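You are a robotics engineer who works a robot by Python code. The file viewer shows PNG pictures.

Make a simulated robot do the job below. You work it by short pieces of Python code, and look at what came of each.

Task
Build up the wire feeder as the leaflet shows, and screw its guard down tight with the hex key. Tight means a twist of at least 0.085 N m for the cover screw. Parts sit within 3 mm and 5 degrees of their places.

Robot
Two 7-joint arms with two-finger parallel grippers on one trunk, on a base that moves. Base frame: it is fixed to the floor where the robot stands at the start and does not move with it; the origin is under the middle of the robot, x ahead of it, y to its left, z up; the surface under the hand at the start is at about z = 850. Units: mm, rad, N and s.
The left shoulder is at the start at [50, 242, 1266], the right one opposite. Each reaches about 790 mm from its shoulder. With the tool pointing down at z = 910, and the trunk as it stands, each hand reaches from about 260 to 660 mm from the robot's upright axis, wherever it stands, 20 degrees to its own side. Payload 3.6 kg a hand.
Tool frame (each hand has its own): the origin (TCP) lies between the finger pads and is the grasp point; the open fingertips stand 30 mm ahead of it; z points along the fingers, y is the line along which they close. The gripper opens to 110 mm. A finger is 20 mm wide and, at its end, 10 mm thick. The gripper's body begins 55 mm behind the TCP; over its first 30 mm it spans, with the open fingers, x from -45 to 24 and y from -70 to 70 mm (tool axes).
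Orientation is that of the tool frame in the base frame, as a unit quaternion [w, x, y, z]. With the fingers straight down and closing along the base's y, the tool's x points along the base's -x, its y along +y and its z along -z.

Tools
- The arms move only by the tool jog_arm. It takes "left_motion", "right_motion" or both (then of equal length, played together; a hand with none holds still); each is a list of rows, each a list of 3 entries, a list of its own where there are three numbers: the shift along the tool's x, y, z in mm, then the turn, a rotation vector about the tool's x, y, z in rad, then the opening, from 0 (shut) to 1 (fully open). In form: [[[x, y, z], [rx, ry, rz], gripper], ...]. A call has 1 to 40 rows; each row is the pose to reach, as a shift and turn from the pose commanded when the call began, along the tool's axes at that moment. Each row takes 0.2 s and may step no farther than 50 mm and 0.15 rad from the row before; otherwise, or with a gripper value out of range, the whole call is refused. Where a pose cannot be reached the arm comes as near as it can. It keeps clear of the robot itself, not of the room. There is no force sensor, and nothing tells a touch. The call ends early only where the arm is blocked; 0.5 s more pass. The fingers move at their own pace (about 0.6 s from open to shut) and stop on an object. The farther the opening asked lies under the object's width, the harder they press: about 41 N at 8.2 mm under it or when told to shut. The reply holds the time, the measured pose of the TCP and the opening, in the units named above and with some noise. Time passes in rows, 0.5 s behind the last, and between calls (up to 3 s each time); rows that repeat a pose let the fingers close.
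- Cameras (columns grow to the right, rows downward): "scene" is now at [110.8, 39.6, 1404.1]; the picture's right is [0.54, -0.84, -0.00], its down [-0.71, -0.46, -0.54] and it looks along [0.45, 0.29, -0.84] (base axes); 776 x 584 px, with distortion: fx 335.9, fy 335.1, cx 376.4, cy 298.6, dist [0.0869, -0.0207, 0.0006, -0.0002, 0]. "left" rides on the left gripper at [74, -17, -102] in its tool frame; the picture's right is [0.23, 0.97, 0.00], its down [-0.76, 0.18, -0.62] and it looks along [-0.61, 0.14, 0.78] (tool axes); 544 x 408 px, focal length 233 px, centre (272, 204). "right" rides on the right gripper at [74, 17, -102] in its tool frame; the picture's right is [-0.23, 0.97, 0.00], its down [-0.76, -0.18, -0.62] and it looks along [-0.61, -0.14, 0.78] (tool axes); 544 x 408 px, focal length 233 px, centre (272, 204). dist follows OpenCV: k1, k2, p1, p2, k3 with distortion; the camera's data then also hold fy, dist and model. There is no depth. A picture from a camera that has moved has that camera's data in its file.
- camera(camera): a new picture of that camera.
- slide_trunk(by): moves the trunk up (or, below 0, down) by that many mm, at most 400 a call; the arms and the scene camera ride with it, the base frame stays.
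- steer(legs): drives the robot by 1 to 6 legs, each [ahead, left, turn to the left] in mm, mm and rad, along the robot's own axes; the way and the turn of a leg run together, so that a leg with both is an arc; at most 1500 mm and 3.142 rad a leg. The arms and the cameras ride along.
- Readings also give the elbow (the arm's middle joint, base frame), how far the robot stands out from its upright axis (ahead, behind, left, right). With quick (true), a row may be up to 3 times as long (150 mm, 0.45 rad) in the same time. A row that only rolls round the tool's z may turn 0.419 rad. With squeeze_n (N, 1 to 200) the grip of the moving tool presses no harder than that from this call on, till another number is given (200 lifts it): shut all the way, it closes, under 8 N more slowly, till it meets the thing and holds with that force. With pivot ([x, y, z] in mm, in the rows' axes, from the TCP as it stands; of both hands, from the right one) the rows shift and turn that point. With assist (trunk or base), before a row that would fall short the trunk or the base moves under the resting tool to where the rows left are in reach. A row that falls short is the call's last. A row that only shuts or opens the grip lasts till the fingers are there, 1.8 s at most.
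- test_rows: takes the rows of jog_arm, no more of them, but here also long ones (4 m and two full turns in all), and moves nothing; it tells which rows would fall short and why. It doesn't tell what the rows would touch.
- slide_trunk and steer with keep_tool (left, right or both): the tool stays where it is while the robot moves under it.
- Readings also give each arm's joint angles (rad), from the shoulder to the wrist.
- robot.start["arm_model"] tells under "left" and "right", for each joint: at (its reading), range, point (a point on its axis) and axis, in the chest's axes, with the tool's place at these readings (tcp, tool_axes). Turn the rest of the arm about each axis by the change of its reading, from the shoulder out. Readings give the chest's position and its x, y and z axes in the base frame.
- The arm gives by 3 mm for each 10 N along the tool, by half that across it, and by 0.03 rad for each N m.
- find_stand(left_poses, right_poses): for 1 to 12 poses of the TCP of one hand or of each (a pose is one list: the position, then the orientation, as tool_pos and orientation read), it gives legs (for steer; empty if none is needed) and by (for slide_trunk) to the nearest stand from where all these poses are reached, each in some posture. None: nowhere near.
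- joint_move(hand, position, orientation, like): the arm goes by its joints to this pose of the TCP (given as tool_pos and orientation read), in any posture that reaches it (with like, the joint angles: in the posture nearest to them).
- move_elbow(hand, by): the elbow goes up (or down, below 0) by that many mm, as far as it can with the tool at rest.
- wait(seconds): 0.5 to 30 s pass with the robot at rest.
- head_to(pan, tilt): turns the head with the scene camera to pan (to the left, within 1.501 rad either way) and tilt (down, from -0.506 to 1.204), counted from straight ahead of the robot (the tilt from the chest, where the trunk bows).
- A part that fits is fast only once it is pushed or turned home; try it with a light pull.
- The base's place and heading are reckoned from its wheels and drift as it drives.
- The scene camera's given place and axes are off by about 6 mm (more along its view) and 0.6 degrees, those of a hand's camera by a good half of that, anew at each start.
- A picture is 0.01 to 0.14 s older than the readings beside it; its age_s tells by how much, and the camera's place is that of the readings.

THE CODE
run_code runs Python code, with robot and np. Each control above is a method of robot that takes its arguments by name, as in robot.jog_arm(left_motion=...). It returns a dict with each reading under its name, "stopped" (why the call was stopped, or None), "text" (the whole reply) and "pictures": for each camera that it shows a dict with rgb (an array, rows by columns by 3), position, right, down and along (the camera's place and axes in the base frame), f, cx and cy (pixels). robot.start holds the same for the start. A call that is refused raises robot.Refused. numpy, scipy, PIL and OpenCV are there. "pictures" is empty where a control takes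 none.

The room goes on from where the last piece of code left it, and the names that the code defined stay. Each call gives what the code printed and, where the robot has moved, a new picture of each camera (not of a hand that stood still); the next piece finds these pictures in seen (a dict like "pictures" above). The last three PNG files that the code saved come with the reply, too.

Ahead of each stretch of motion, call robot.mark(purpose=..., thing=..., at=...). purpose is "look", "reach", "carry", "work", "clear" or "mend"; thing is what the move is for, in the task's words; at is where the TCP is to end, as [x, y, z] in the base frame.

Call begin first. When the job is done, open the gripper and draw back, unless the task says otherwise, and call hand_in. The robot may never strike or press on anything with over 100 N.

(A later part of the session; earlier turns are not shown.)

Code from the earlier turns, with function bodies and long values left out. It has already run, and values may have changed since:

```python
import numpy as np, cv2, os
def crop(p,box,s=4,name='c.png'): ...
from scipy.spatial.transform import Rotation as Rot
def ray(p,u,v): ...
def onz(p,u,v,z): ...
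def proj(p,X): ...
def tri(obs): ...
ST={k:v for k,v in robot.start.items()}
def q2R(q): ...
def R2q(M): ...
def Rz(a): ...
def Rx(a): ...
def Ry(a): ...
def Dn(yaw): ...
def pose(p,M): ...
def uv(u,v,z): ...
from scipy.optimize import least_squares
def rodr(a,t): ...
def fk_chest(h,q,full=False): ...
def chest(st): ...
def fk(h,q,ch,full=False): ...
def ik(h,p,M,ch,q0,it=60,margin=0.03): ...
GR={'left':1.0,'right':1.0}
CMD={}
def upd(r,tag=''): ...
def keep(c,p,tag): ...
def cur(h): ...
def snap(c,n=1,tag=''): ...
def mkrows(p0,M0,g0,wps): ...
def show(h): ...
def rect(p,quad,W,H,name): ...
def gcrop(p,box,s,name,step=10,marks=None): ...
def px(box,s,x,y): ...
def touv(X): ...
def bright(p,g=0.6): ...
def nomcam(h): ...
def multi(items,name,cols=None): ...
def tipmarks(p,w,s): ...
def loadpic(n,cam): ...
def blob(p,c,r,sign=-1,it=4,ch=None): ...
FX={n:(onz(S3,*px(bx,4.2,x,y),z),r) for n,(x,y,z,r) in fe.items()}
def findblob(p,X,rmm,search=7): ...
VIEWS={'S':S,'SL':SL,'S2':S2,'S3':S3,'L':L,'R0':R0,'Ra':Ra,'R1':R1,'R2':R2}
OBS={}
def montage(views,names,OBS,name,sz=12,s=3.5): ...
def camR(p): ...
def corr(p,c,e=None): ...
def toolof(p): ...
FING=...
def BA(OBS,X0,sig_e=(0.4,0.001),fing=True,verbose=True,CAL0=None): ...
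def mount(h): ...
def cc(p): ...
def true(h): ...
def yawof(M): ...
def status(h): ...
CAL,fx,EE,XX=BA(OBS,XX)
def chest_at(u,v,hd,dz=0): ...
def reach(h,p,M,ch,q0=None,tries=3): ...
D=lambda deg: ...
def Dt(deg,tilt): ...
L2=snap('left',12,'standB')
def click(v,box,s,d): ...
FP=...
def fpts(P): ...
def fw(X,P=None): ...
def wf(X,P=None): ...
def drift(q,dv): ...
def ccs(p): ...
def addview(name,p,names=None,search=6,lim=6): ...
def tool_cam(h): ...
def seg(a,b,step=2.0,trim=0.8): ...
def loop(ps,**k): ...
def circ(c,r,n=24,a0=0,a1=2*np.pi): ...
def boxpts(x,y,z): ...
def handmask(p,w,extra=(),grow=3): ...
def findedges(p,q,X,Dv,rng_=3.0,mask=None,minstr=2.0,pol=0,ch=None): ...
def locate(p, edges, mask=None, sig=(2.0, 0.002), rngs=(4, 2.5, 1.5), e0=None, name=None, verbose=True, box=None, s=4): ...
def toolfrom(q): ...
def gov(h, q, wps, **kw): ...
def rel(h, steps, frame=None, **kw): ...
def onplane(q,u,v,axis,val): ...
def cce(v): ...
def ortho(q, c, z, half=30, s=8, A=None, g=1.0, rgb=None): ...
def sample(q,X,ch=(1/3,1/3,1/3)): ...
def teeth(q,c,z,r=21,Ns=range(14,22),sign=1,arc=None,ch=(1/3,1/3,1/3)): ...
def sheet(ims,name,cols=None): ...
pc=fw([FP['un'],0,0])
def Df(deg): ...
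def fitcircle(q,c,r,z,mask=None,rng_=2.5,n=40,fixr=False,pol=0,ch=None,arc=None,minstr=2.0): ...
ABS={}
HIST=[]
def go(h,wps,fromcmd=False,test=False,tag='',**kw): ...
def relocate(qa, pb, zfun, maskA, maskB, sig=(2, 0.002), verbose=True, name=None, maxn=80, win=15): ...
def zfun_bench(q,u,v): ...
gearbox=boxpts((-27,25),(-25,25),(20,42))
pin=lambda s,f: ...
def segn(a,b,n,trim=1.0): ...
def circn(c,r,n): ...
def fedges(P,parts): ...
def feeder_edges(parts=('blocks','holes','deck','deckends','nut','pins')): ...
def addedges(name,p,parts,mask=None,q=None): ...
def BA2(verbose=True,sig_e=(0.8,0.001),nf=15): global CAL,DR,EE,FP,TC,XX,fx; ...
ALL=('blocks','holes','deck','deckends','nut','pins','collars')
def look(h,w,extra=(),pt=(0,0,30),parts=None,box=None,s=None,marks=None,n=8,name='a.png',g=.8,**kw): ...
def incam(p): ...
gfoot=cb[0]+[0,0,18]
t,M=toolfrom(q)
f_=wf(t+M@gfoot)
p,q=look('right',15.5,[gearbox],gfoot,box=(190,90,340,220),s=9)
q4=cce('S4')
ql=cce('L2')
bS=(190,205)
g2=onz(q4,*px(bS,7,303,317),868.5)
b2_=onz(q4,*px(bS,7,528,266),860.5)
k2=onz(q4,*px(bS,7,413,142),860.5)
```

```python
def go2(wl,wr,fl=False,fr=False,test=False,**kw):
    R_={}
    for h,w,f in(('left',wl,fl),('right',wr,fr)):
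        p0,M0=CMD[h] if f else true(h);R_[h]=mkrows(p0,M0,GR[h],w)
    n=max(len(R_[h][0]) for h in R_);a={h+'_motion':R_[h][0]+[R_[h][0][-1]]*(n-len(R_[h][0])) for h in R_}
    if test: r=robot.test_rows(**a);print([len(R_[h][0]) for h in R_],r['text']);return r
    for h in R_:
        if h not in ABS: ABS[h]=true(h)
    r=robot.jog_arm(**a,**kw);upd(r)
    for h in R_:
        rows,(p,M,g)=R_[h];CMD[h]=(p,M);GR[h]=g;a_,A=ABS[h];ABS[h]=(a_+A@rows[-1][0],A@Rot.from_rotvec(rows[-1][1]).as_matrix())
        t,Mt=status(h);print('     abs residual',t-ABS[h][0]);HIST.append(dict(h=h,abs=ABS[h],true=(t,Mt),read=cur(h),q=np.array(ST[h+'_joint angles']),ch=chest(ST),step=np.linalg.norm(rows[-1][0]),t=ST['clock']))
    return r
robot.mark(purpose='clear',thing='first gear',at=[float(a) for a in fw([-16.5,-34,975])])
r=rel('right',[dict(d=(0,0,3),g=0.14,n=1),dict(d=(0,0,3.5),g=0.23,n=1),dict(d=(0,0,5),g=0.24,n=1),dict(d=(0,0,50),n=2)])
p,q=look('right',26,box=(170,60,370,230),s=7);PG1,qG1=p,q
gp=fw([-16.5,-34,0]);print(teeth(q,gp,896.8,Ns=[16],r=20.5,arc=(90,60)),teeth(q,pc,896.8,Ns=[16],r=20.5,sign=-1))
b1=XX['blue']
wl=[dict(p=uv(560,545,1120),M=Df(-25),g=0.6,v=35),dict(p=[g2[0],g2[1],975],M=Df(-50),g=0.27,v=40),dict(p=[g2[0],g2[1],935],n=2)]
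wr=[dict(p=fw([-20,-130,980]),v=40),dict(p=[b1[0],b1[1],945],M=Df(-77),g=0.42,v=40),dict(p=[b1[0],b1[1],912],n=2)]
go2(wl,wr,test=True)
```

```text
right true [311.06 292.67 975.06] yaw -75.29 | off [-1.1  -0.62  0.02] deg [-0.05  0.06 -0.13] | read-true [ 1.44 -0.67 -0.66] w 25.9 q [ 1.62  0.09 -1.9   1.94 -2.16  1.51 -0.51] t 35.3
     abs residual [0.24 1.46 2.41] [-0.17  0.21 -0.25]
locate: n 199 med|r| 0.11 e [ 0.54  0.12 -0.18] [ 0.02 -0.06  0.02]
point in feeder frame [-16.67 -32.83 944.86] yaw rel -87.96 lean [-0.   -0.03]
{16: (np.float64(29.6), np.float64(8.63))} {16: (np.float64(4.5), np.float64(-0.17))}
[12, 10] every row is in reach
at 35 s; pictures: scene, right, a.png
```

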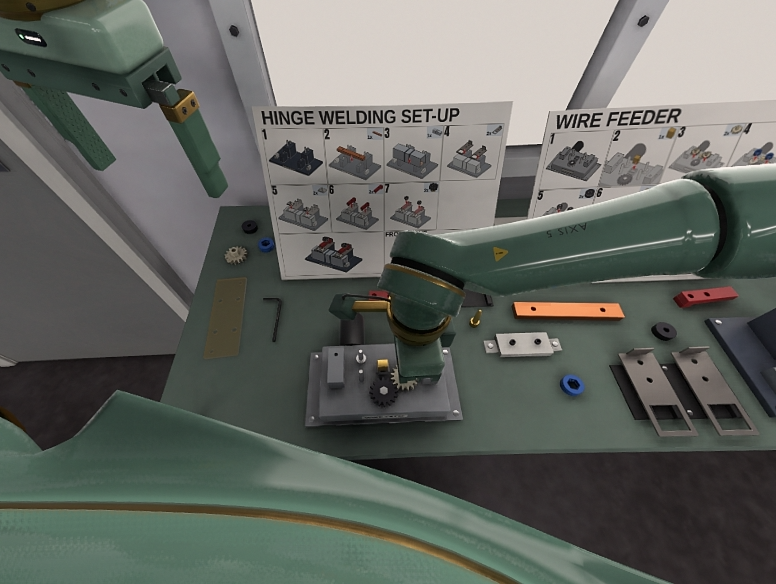

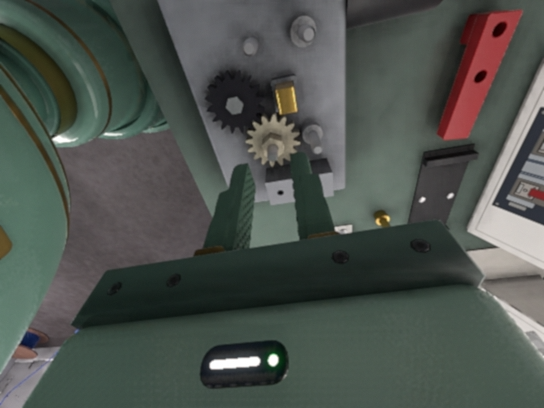

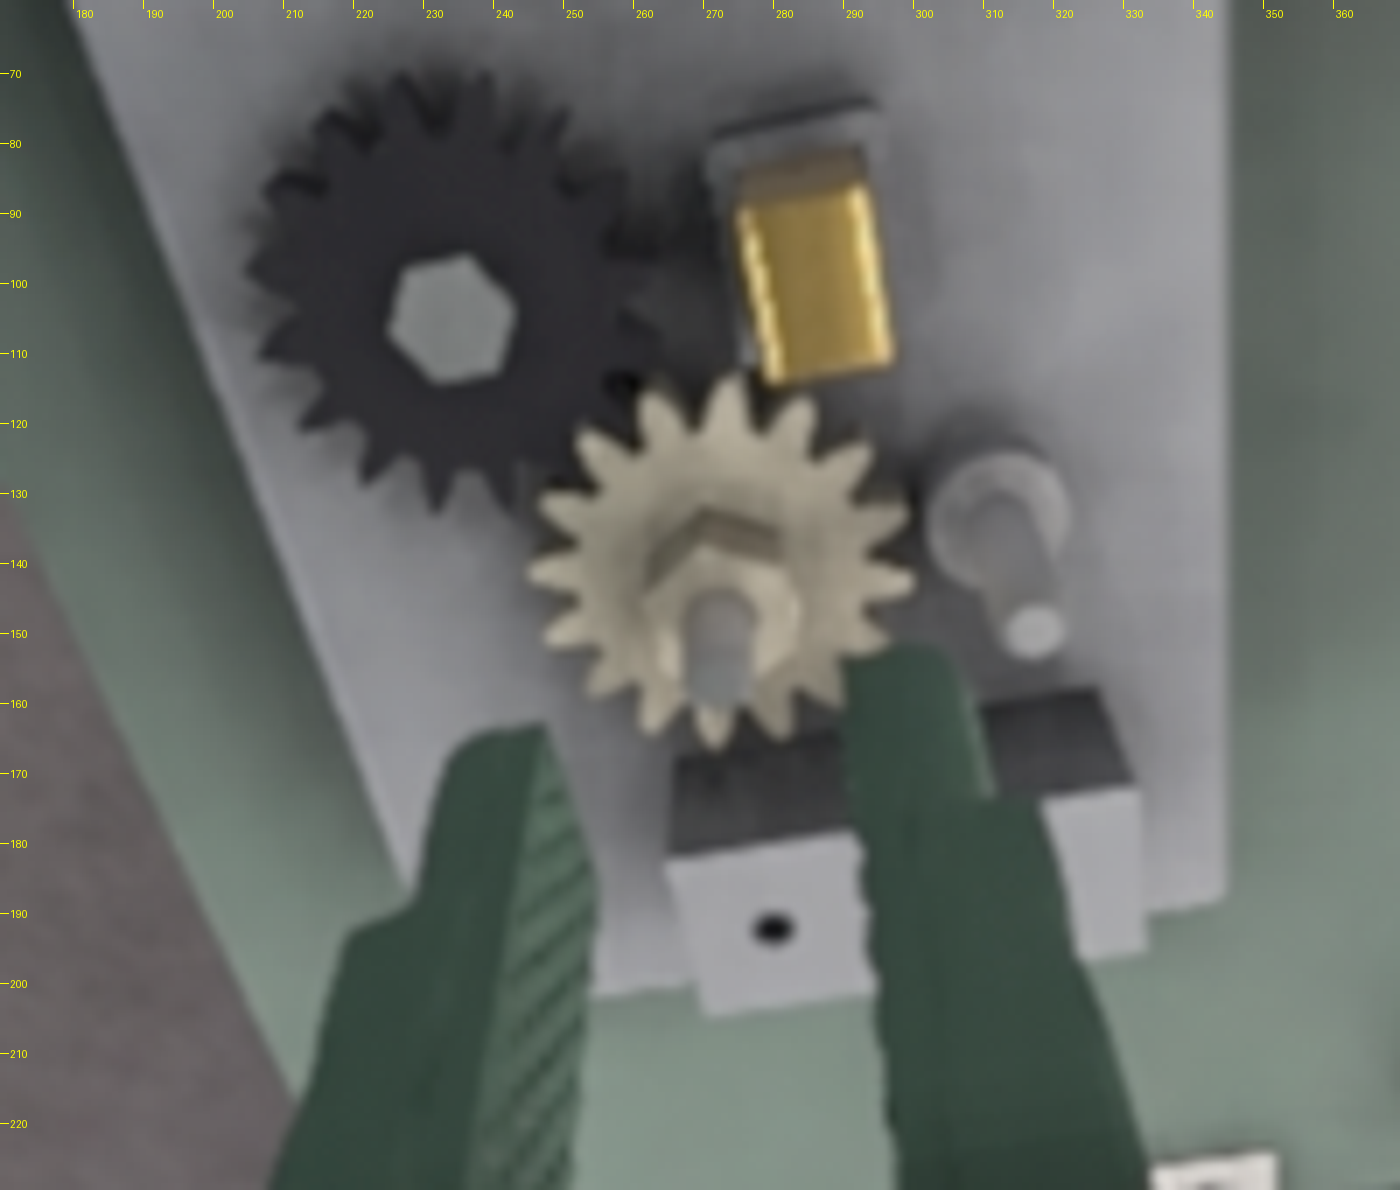

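```python
robot.mark(purpose='reach',thing='second gear (left hand) and first blue roll (right hand)',at=[g2[0],g2[1],889.])
r=go2(wl,wr)
L3=snap('left',14,'gear2');B1=snap('right',10,'blue1');S5=snap('scene',6)
gcrop(bright(L3,.8),(140,20,420,220),5,'a.png');gcrop(bright(B1,.8),(200,90,340,200),9,'b.png')
```

```text
left true [532.59 678.47 932.88] yaw -37.21 | off [ 0.05 -0.86 -2.12] deg [-0.27 -0.03  0.09] | read-true [ 1.01  0.63 -0.28] w 30.0 q [ 1.23  1.07 -1.44  1.4   1.87 -1.55  0.26] t 38.3
     abs residual [ 0.05 -0.86 -2.12]
right true [366.42  16.84 910.48] yaw -64.19 | off [ 1.51 -0.69 -1.52] deg [ 0.36 -0.16  0.11] | read-true [ 0.18 -0.24  0.02] w 46.0 q [ 1.67  0.82 -2.17  1.95 -2.13  1.19 -1.27] t 38.3
     abs residual [0.29 0.34 1.52]
at 38 s; pictures: scene, right, left, a.png, b.png
```

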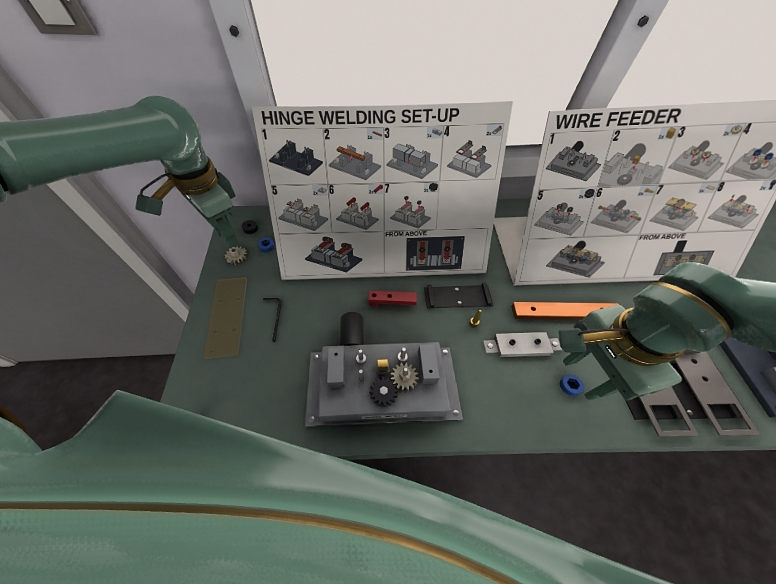

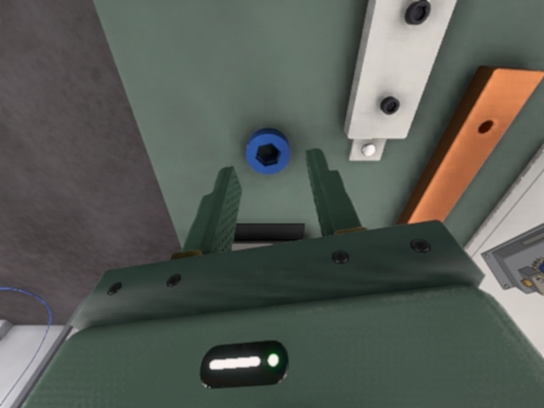

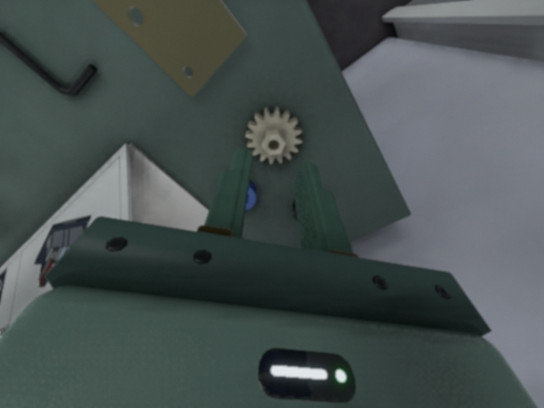

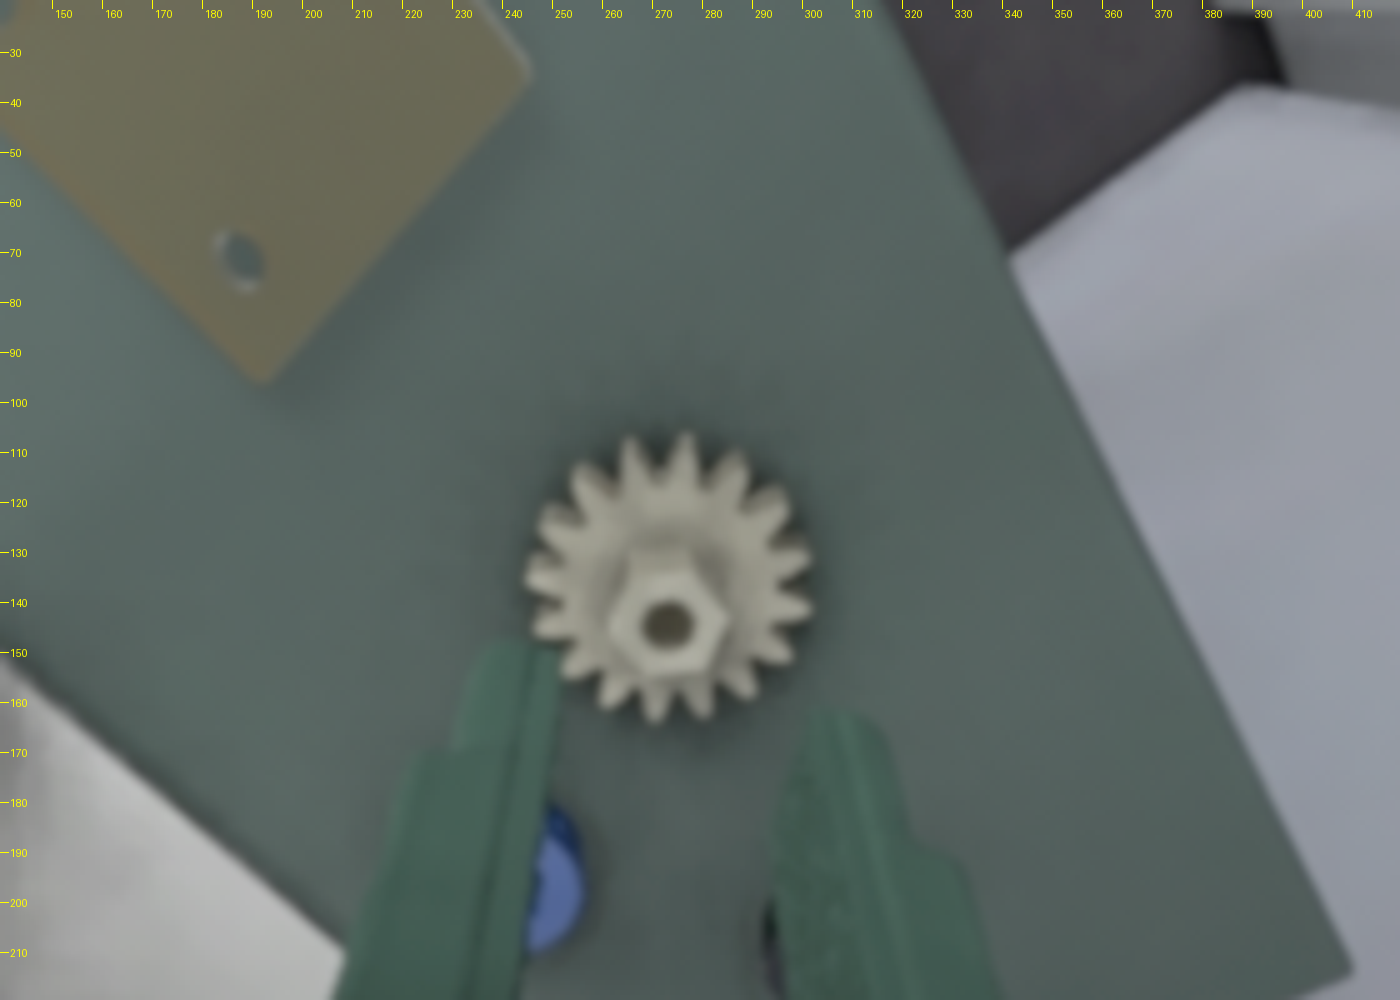

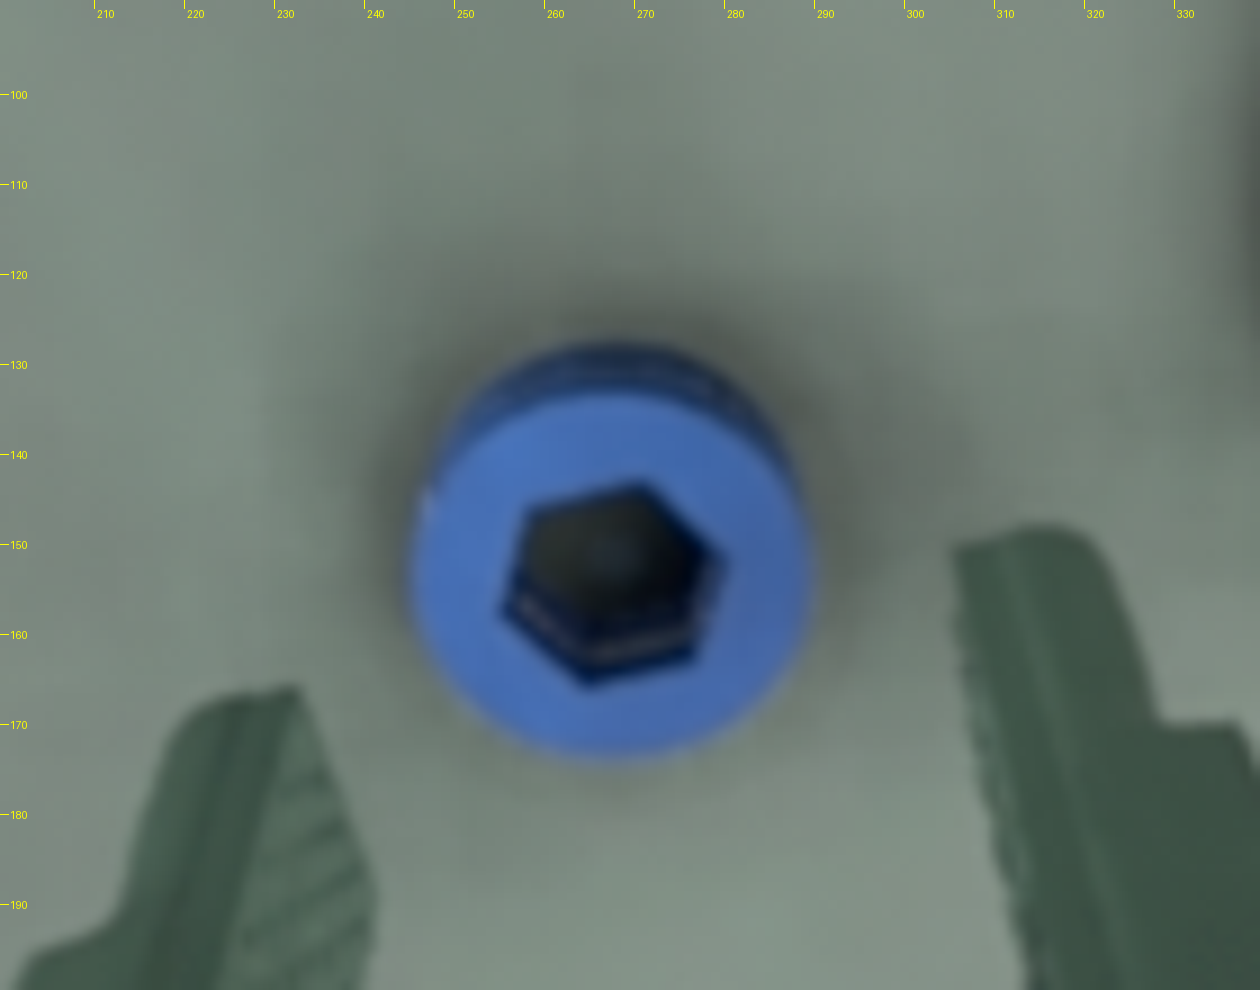

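```python
FX['gear2']=(g2,4);XX['gear2']=g2;FX['blue2']=(b2_,9);XX['blue2']=b2_;FX['blk2']=(k2,4);XX['blk2']=k2
for v in ['S','S2','S3','S4','L2']: addview(v,VIEWS[v],['gear2'],search=3,lim=3)
for v in ['S4','L2']: addview(v,VIEWS[v],['blk2'],search=3,lim=3)
addview('L3',L3,['gear2']);addview('B1',B1,['cu1'])
montage(['S','S2','S3','S4','L2','L3','B1'],['gear2','blk2','cu1'],OBS,'c.png')
multi([(bright(L3,.7),(230,138,330,180),14,np.r_[tipmarks(cc(L3),30,1)[:0],proj(tool_cam('left'),[(9.1,s*15.65,30) for s in(1,-1)])])],'a.png')
multi([(bright(L2,.8),(250,30,340,150),8),(bright(L3,.8),(60,0,260,120),4.5)],'b.png')
```

```text
at 38 s; pictures: c.png, a.png, b.png
```

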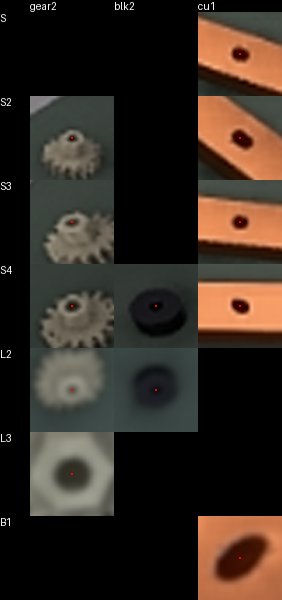

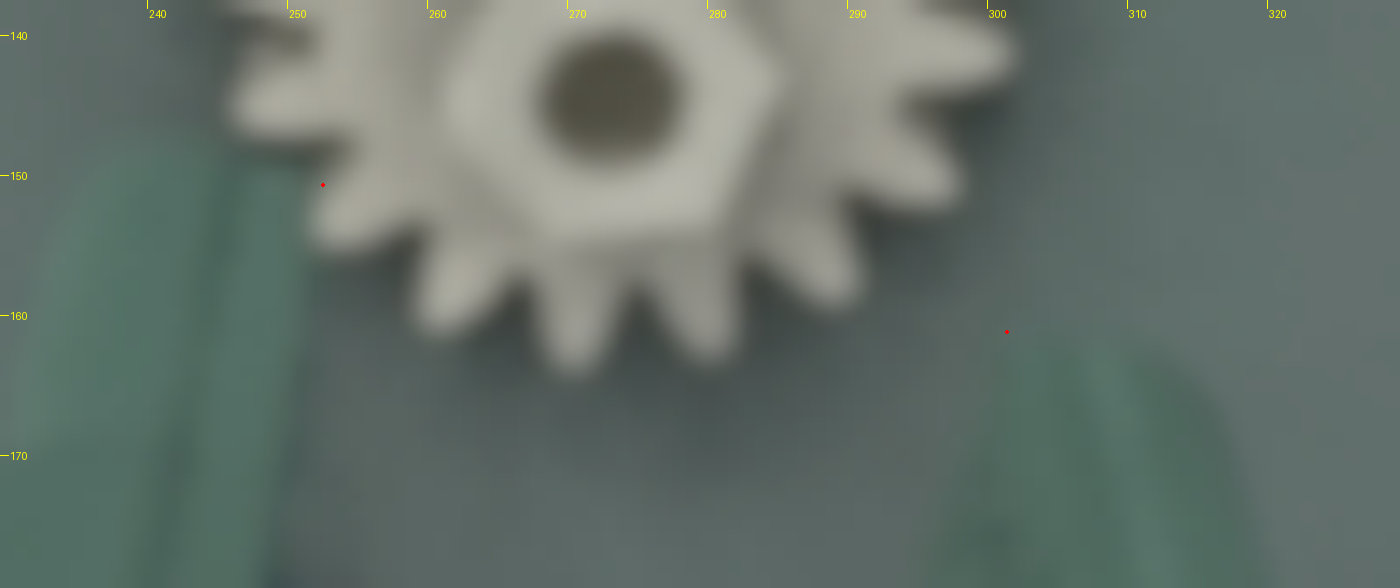

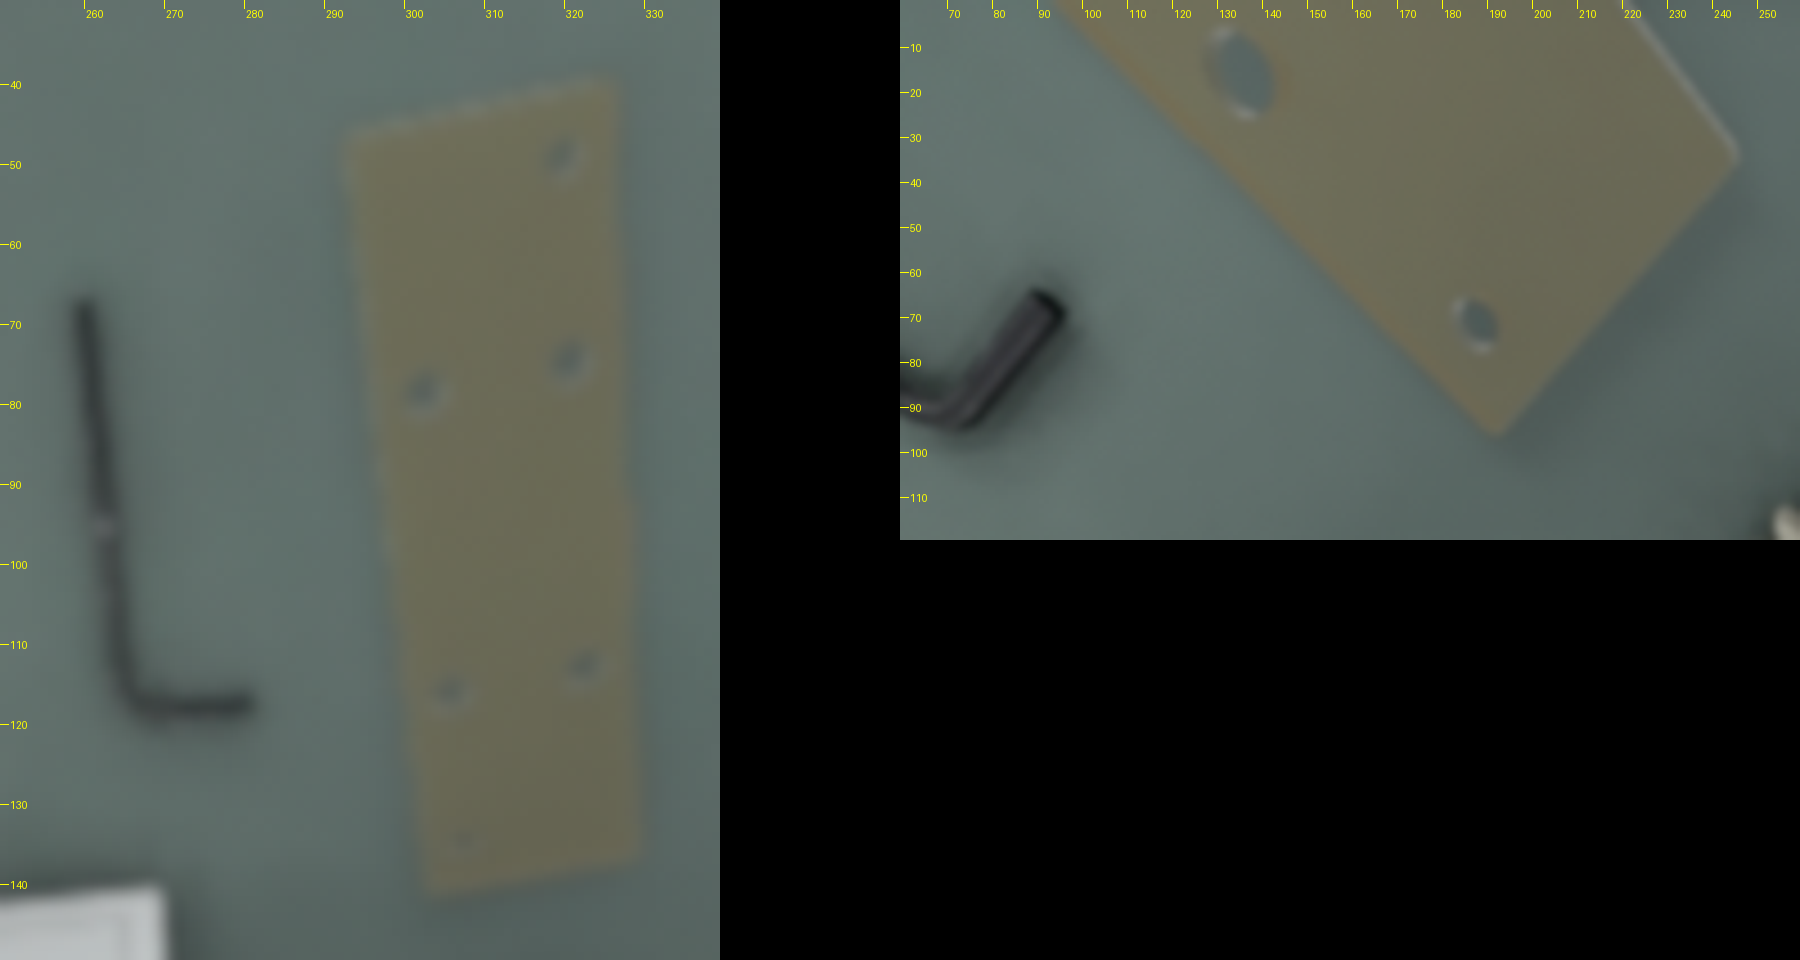

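```python
click('L2',(250,30),8,dict(gdNR=(342,131),gdNL=(616,76),gdFL=(647,857),gdFR=(423,899),gdh1=(563,158),gdh2=(568,361),gdh3=(424,390),gdh4=(583,668),gdh5=(451,692),keyS=(256,704),keyL=(85,299),lfc=(163,886)))
click('L3',(60,0),4.5,dict(gdFL=(1741-900,157),gdFR=(1497-900,438),gdh5=(1240-900,72),gdh6=(1478-900,323),keyS=(1048-900,301)))
OBS['L3','lfc']=np.array([127.,144.])
click('S4',bS,7,dict(gdNR=(337,1050),gdNL=(91,1077),gdFL=(186,522),gdFR=(396,507),gdh1=(149,1026),gdh2=(174,889),gdh3=(308,874),gdh4=(207,671),gdh5=(334,660),gdh6=(348,544),keyS=(511,658),keyL=(585,958),lfc=(640,523)))
click('S',(120,150),8,dict(gdNR=(700,812),gdNL=(495,755),gdFL=(820,341),gdFR=(1000,381),keyS=(1024,542),keyL=(940,810),lfc=(1201,466)))
for n in ['gdNR','gdNL','gdFL','gdFR','gdh1','gdh2','gdh3','gdh4','gdh5','gdh6','keyS','keyL','lfc']: XX[n]=onz(q4,*OBS['S4',n],853)
OBS.pop(('L3','lfc'))
FING['left'].append((L3,30.0,(252.2,150.4),(301.4,161.2)))
FING['right'].append((B1,46.0,px((200,90),9,300,685),px((200,90),9,950,545)))
addview('B1',B1,['blue'],search=3,lim=3)
addedges('PG1',PG1,ALL,handmask(PG1,26))
BA2()
print({n:touv(XX[n]) for n in ['gear2','blk2','gdNR','gdNL','gdFL','gdFR','gdh1','gdh2','gdh3','gdh4','gdh5','gdh6','keyS','keyL','lfc','blue']})
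def hexe(c,af,ang,n=5):
    r=af/np.sqrt(3);V=[np.array(c)+r*np.array([np.cos(a),np.sin(a),0]) for a in np.radians(ang+60*np.arange(6))+FP['a']];E=[segn(V[i],V[(i+1)%6],n,r*0.18) for i in range(6)]
    return np.concatenate([a for a,b in E]),np.concatenate([b for a,b in E])
def fithex(q,c,af,ang,z,mask=None,n=6,rng_=2.0,fixaf=False,**kw):
    # ang: direction of a corner, in feeder axes (deg)
    x=np.array([c[0],c[1],af,ang],float)
    for it in range(3):
        X,Dv=hexe([x[0],x[1],z],x[2],x[3],n);f=findedges(q,q,X,Dv,rng_ if it==0 else 1.3,mask,**kw);I=[a[0] for a in f];U=np.array([a[1] for a in f]);N=np.array([a[2] for a in f])
        so=least_squares(lambda x:np.r_[((proj(q,hexe([x[0],x[1],z],x[2],x[3],n)[0][I])-U)*N).sum(1),(x[2]-af)*(30 if fixaf else 0)],x,loss='cauchy',f_scale=.3);x=so.x
    return np.r_[x[:2],z],x[2],x[3],len(I),float(np.median(np.abs(so.fun)))
qL3=cce('L3');qB1=cce('B1')
cg=fitcircle(qL3,XX['gear2'],4,868.5);print(cg)
for a in (45,55,65): print(fithex(qL3,cg[0],16,a,868.5,minstr=1))
print(teeth(qL3,cg[0],856.5,Ns=[16],r=20.5))
print(fitcircle(qB1,XX['blue'],16,860.4,ch=(-.5,0,.5)),fithex(qB1,XX['blue'],16.6,13,860.4))
sheet([ortho(qL3,cg[0],868.5,25,14),ortho(qB1,XX['blue'],860.4,25,14)],'a.png')
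```

```text
scene [ 3.38  4.58 -5.29] [0.37 0.39 0.08] sd [0.75 0.92 0.79] [0.07 0.06 0.06]
left [-1.16  0.79 -0.09] [ 0.15 -0.06 -0.02] sd [0.28 0.46 0.67] [0.11 0.08 0.07]
right [ 0.53 -0.33 -3.71] [-0.05  0.03 -0.1 ] sd [0.22 0.37 0.7 ] [0.05 0.07 0.06]
finger [9.06 0.72] cost 498.4866256693908 3480 drift {0: array([-0.15, -3.16, -0.  ]), 1: array([0., 0., 0.])}
{'x': 320.64, 'y': 328.61, 'a': 0.22, 'zd': 887.16, 'zb': 914.66, 'vi': 60.89, 'vo': 85.19, 'ub': 28.18, 'uh': 17.11, 'vh': 73.06, 'up': 16.53, 'vp': 34.06, 'zp': 925.24, 'zk': 897.45, 'pou': 9.18, 'pov': 11.17, 'piu': 6.37, 'piv': 8.34, 'un': -38.51, 'zn': 898.72, 'zc': 896.73, 'df': -69.93, 'db': 44.97, 'dv': 99.77, 'rh': 2.51, 'rp': 2.74, 'rc': 8.07, 'rn': 6.96} 12.676694455645658
B1 [ 0.78 -0.19 -0.09] [-0.   -0.    0.01]
G1 [-0.2  -0.05 -0.24] [0.   0.01 0.  ]
G4 [-0.37  0.74  0.02] [ 0.04 -0.02  0.04]
L2 [-0.04 -1.23 -0.47] [ 0.03  0.04 -0.02]
L3 [ 0.12 -0.49  0.32] [-0.01 -0.    0.  ]
P9 [-0.54  0.38  0.08] [-0.    0.01 -0.04]
PG1 [ 0.45  0.2  -0.21] [ 0.02 -0.04  0.02]
R5 [-0.1  -0.08  0.82] [ 0.   -0.05 -0.01]
R6 [ 0.24  0.86 -0.  ] [-0.03  0.01 -0.04]
R7 [-0.02 -0.27 -0.3 ] [0.   0.04 0.01]
R8 [-0.05  0.51  0.13] [ 0.04  0.   -0.  ]
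S4 [-0.12 -0.52  0.35] [0.02 0.   0.01]
{'gear2': array([670.08, 540.97, 869.7 ]), 'blk2': array([748.64, 523.27, 862.65]), 'gdNR': array([440.37, 498.92, 850.55]), 'gdNL': array([436.69, 555.98, 853.01]), 'gdFL': array([606.6 , 567.72, 854.66]), 'gdFR': array([610.75, 511.2 , 853.16]), 'gdh1': array([449.67, 545.48, 852.27]), 'gdh2': array([487.91, 546.95, 853.61]), 'gdh3': array([490.36, 514.4 , 853.14]), 'gdh4': array([555.17, 551.48, 855.12]), 'gdh5': array([558.43, 519.26, 852.73]), 'gdh6': array([597.87, 521.96, 853.59]), 'keyS': array([556.28, 471.33, 852.32]), 'keyL': array([463.59, 441.02, 850.28]), 'lfc': array([601.85, 441.14, 851.74]), 'blue': array([359.24, -64.96, 860.05])}
(array([531.91, 677.63, 868.5 ]), np.float64(3.8910346727179164), 40, 0.02931160383566689)
(array([531.68, 677.61, 868.5 ]), np.float64(16.22001294640142), np.float64(60.14366956699073), 36, 0.07899538951395288)
(array([531.68, 677.61, 868.5 ]), np.float64(16.219835258912607), np.float64(60.17746332521771), 36, 0.07502521195477962)
(array([531.68, 677.61, 868.5 ]), np.float64(16.219662497680044), np.float64(60.20232304675455), 36, 0.07541838008986836)
{16: (np.float64(19.4), np.float64(1.71))}
(array([364.37,  17.55, 860.4 ]), np.float64(16.078942362291187), 40, 0.035308931351591966) (array([364.44,  17.39, 860.4 ]), np.float64(16.550720950576995), np.float64(14.137047974731706), 36, 0.024733322266227323)
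at 38 s; pictures: a.png
```

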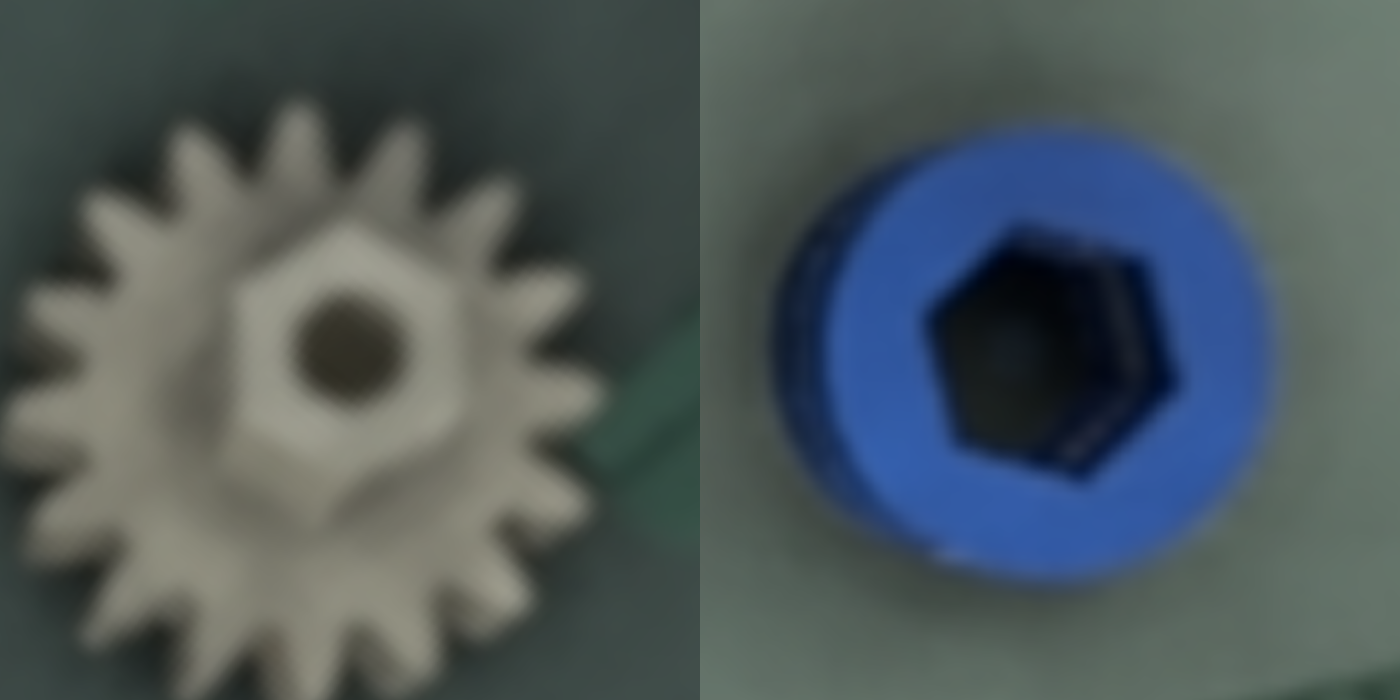

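```python
cg2=fitcircle(qL3,XX['gear2'],4,869.3)[0];cb1=np.array([364.4,17.45,860.4])
CMD['left']=toolfrom(qL3);CMD['right']=toolfrom(qB1)
r=go2([dict(p=[cg2[0],cg2[1],905],M=Df(-59),g=0.25,n=2),dict(p=[cg2[0],cg2[1],890.5],n=2)],[dict(p=[cb1[0],cb1[1],895],M=Df(-75.9),g=0.39,n=2),dict(p=[cb1[0],cb1[1],883],n=2)],True,True)
L4=snap('left',12,'gear2');B2=snap('right',10,'blue1')
def zfun_left(q,u,v):
    P_=touv(onz(q,u,v,853))
    if 430<P_[0]<618 and 490<P_[1]<575: return 853.5
    if 455<P_[0]<565 and 432<P_[1]<480: return 853.
    return None
t,M=toolof(L4);c_=fitcircle(cc(L4),cg2,4,869.3,rng_=4);print(c_,M.T@(c_[0]-t))
qB2=relocate(qB1,B2,zfun_bench,handmask(B1,46,[boxpts((-20,20),(-20,20),(45,65))]),handmask(B2,43,[boxpts((-20,20),(-20,20),(20,35))]))
t,M=toolfrom(qB2);c_=fithex(qB2,cb1,16.55,14,860.4);print(c_,M.T@(c_[0]-t))
multi([(bright(L4,.8),(210,120,335,215),7),(bright(B2,.8),(210,120,335,215),7)],'a.png')
```

```text
left true [530.99 678.4  891.59] yaw -46.35 | off [-0.59  0.62  1.09] deg [ 0.21 -0.04 -0.03] | read-true [ 1.11  0.7  -0.49] w 28.1 q [ 1.18  1.03 -1.48  1.34  1.81 -1.44  0.05] t 39.7
     abs residual [-0.4  -0.95 -0.7 ]
right true [363.99  17.76 882.67] yaw -63.16 | off [-0.41  0.31 -0.33] deg [-0.25 -0.13  0.07] | read-true [-0.09  0.44 -0.07] w 43.3 q [ 1.6   0.8  -2.19  1.92 -2.18  1.15 -1.24] t 39.7
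     abs residual [0.67 0.56 1.1 ]
(array([530.98, 678.7 , 869.3 ]), np.float64(4.062635749977269), 40, 0.0300357920133556) [ 0.17  0.13 22.29]
relocate n 30 med 0.40 [-0.93  2.09 -0.63] [-0.67  0.09 -0.07]
(array([364.61,  17.21, 860.4 ]), np.float64(16.79272997588547), np.float64(13.585410742949968), 36, 0.0748751982406552) [-1.73  1.12 22.53]
at 40 s; pictures: scene, right, left, a.png
```

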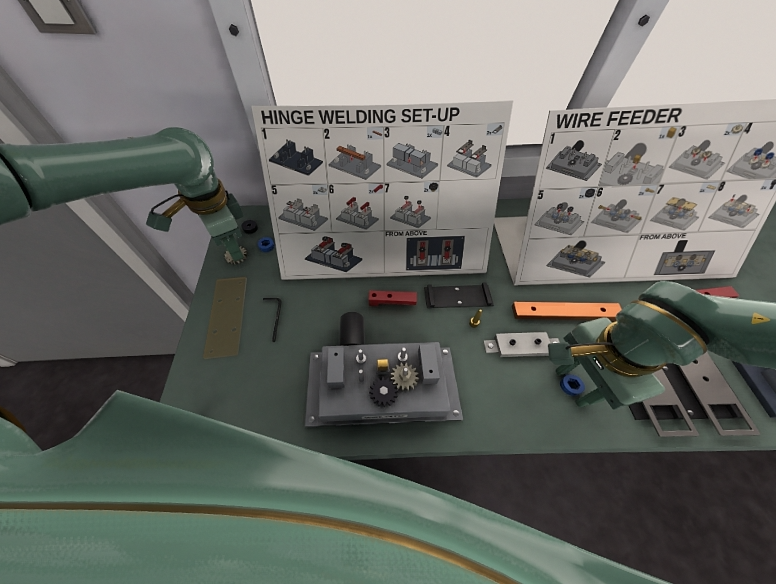

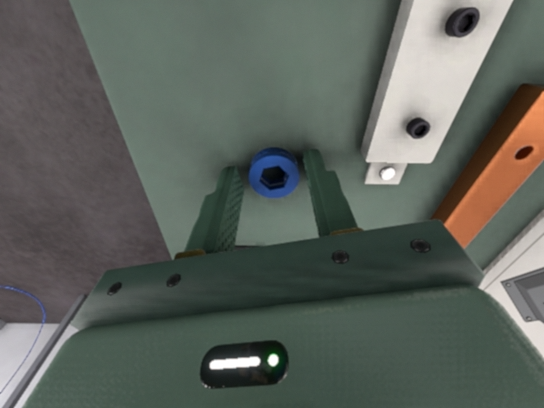

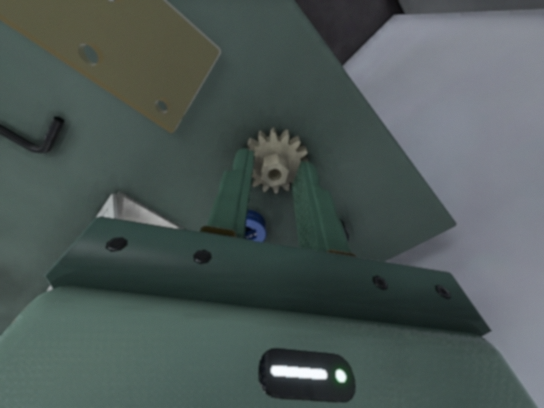

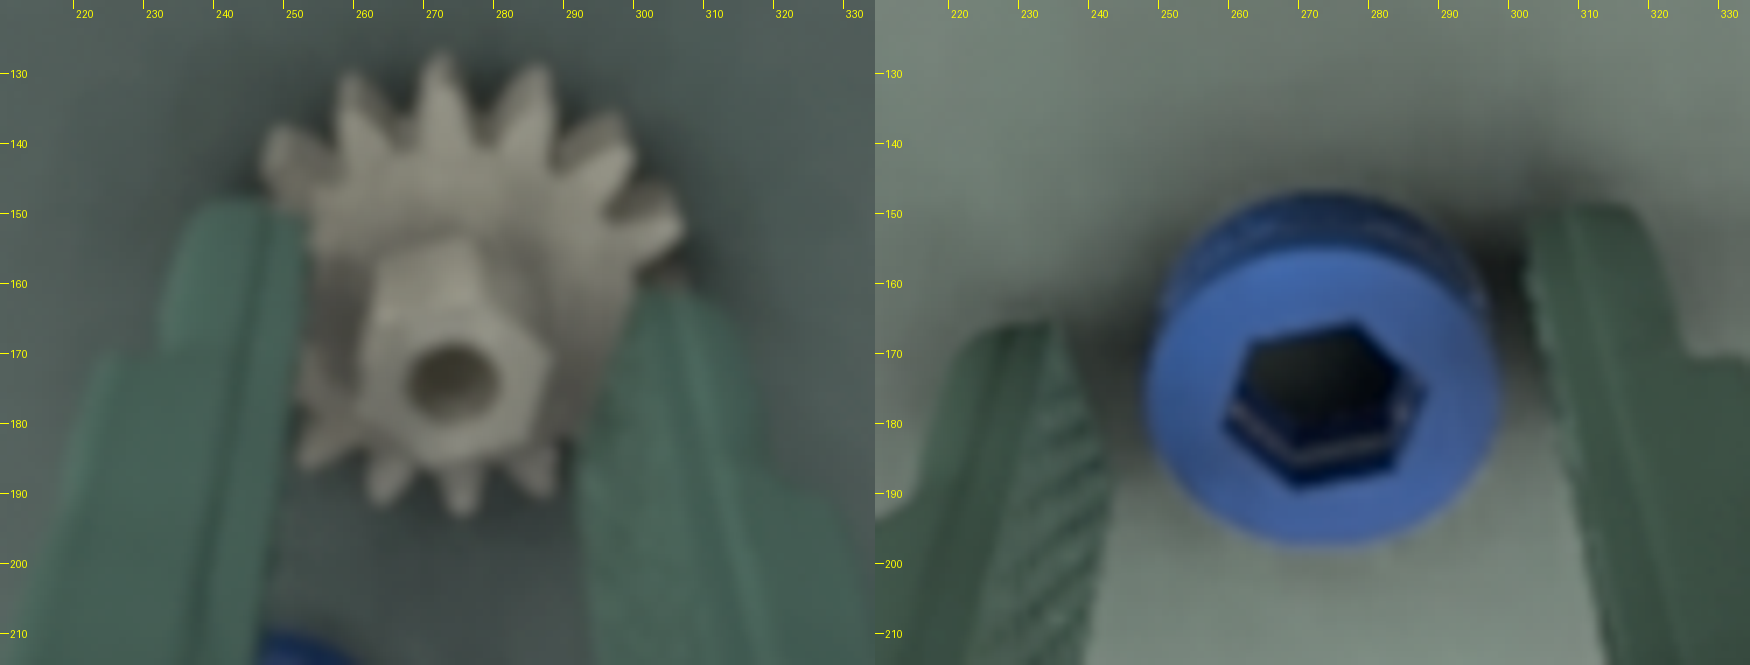

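```python
def relw(h,steps,frame=None):
    p0,M0=CMD[h];A=Rz(FP['a']) if frame is None else frame;wps=[]
    for s in steps:
        s=dict(s);w=dict(p=p0+A@np.array(s.pop('d',(0,0,0)),float),M=Rz(np.radians(s.pop('yaw',0)))@M0);w.update(s);wps.append(w)
    return wps
r=go2(relw('left',[dict(d=(0,0,-1.2),g=0.18,n=1),dict(d=(0,0,-1.2),g=0,n=1)]),relw('right',[dict(d=(0.7,-0.5,0),g=0.32,n=1),dict(d=(0.7,-0.5,0),g=0,n=1)]),True,True,squeeze_n=20)
L5=snap('left',14,'gear2 gripped');B3=snap('right',10,'blue1 gripped')
def sizefit(p,r,z0,c0=(0,0),mask=None,**kw):
    q=incam(p);z=z0
    for k in range(3):
        c,rr,n,md=fitcircle(q,c0,r,z,mask=mask,**kw);c0=c[:2];z=q['position'][2]+(z-q['position'][2])*r/rr
    return fitcircle(q,c0,r,z,mask=mask,**kw)
print('B1',sizefit(B1,16.05,50,ch=(-.5,0,.5),rng_=4),toolfrom(qB1)[0])
fm=lambda p,w:handmask(p,w,grow=1)
cb=sizefit(B3,16.05,22,mask=fm(B3,32),ch=(-.5,0,.5),rng_=3);print(cb)
def fithex_tool(p,c,af,ang,**kw):
    # angles in tool axes
    a0=FP['a'];FP['a']=0
    try: return fithex(incam(p),c,af,ang,c[2],**kw)
    finally: FP['a']=a0
print(fithex_tool(B3,cb[0],16.55,90))
t,M=toolof(L5);c_=fitcircle(cc(L5),cg2,4,869.3,rng_=4);print(c_,M.T@(c_[0]-t),teeth(cc(L5),c_[0],857.3,Ns=[16],r=20.5,arc=(121,35)),teeth(cc(L5),c_[0],857.3,Ns=[16],r=20.5,arc=(-59,30)),yawof(M)-np.degrees(FP['a']))
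qL5=relocate(qL3,L5,zfun_left,handmask(L3,30,[boxpts((-27,27),(-27,27),(60,90))]),handmask(L5,15.5,[gearbox]),sig=(2,.0005));t,M=toolfrom(qL5);c_=fitcircle(qL5,cg2,4,869.3,rng_=4);print(c_,M.T@(c_[0]-t))
multi([(bright(L5,.8),(210,120,335,215),7),(bright(B3,.8),(210,120,335,215),7)],'a.png')
```

```text
left true [532.55 676.95 890.86] yaw -46.35 | off [ 0.97 -0.83  1.56] deg [ 0.13  0.04 -0.03] | read-true [ 0.35  0.15 -0.26] w 15.2 q [ 1.18  1.02 -1.48  1.33  1.81 -1.44  0.05] t 41.0
     abs residual [ 1.16 -2.4  -0.23]
right true [364.14  18.06 882.42] yaw -63.35 | off [-1.05  0.94 -0.58] deg [-0.39 -0.07 -0.13] | read-true [-0.14 -1.16 -1.62] w 31.1 q [ 1.6   0.8  -2.19  1.92 -2.18  1.15 -1.25] t 41.0
     abs residual [0.02 1.19 0.85]
B1 (array([ 2.06, -2.38, 49.51]), np.float64(16.050000092494873), 40, 0.02495529844439659) [367.22  16.65 910.39]
(array([-0.18, -0.2 , 22.52]), np.float64(16.05000005629934), 27, 0.04579265125436649)
(array([-0.42, -0.26, 22.52]), np.float64(16.71549145053018), np.float64(89.97932967639252), 36, 0.07936086004624504)
(array([532.69, 676.51, 869.3 ]), np.float64(4.308163406091078), 40, 0.07295456271131151) [-0.46 -0.22 21.56] {16: (np.float64(12.4), np.float64(1.42))} {16: (np.float64(6.8), np.float64(2.97))} -59.0266835911722
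relocate n 4 med 0.40 [-0.51  0.57  0.2 ] [0.   0.   0.01]
(array([532.29, 677.03, 869.3 ]), np.float64(4.315011830644267), 40, 0.07310005378373141) [-0.58 -0.19 21.76]
at 41 s; pictures: scene, right, left, a.png
```

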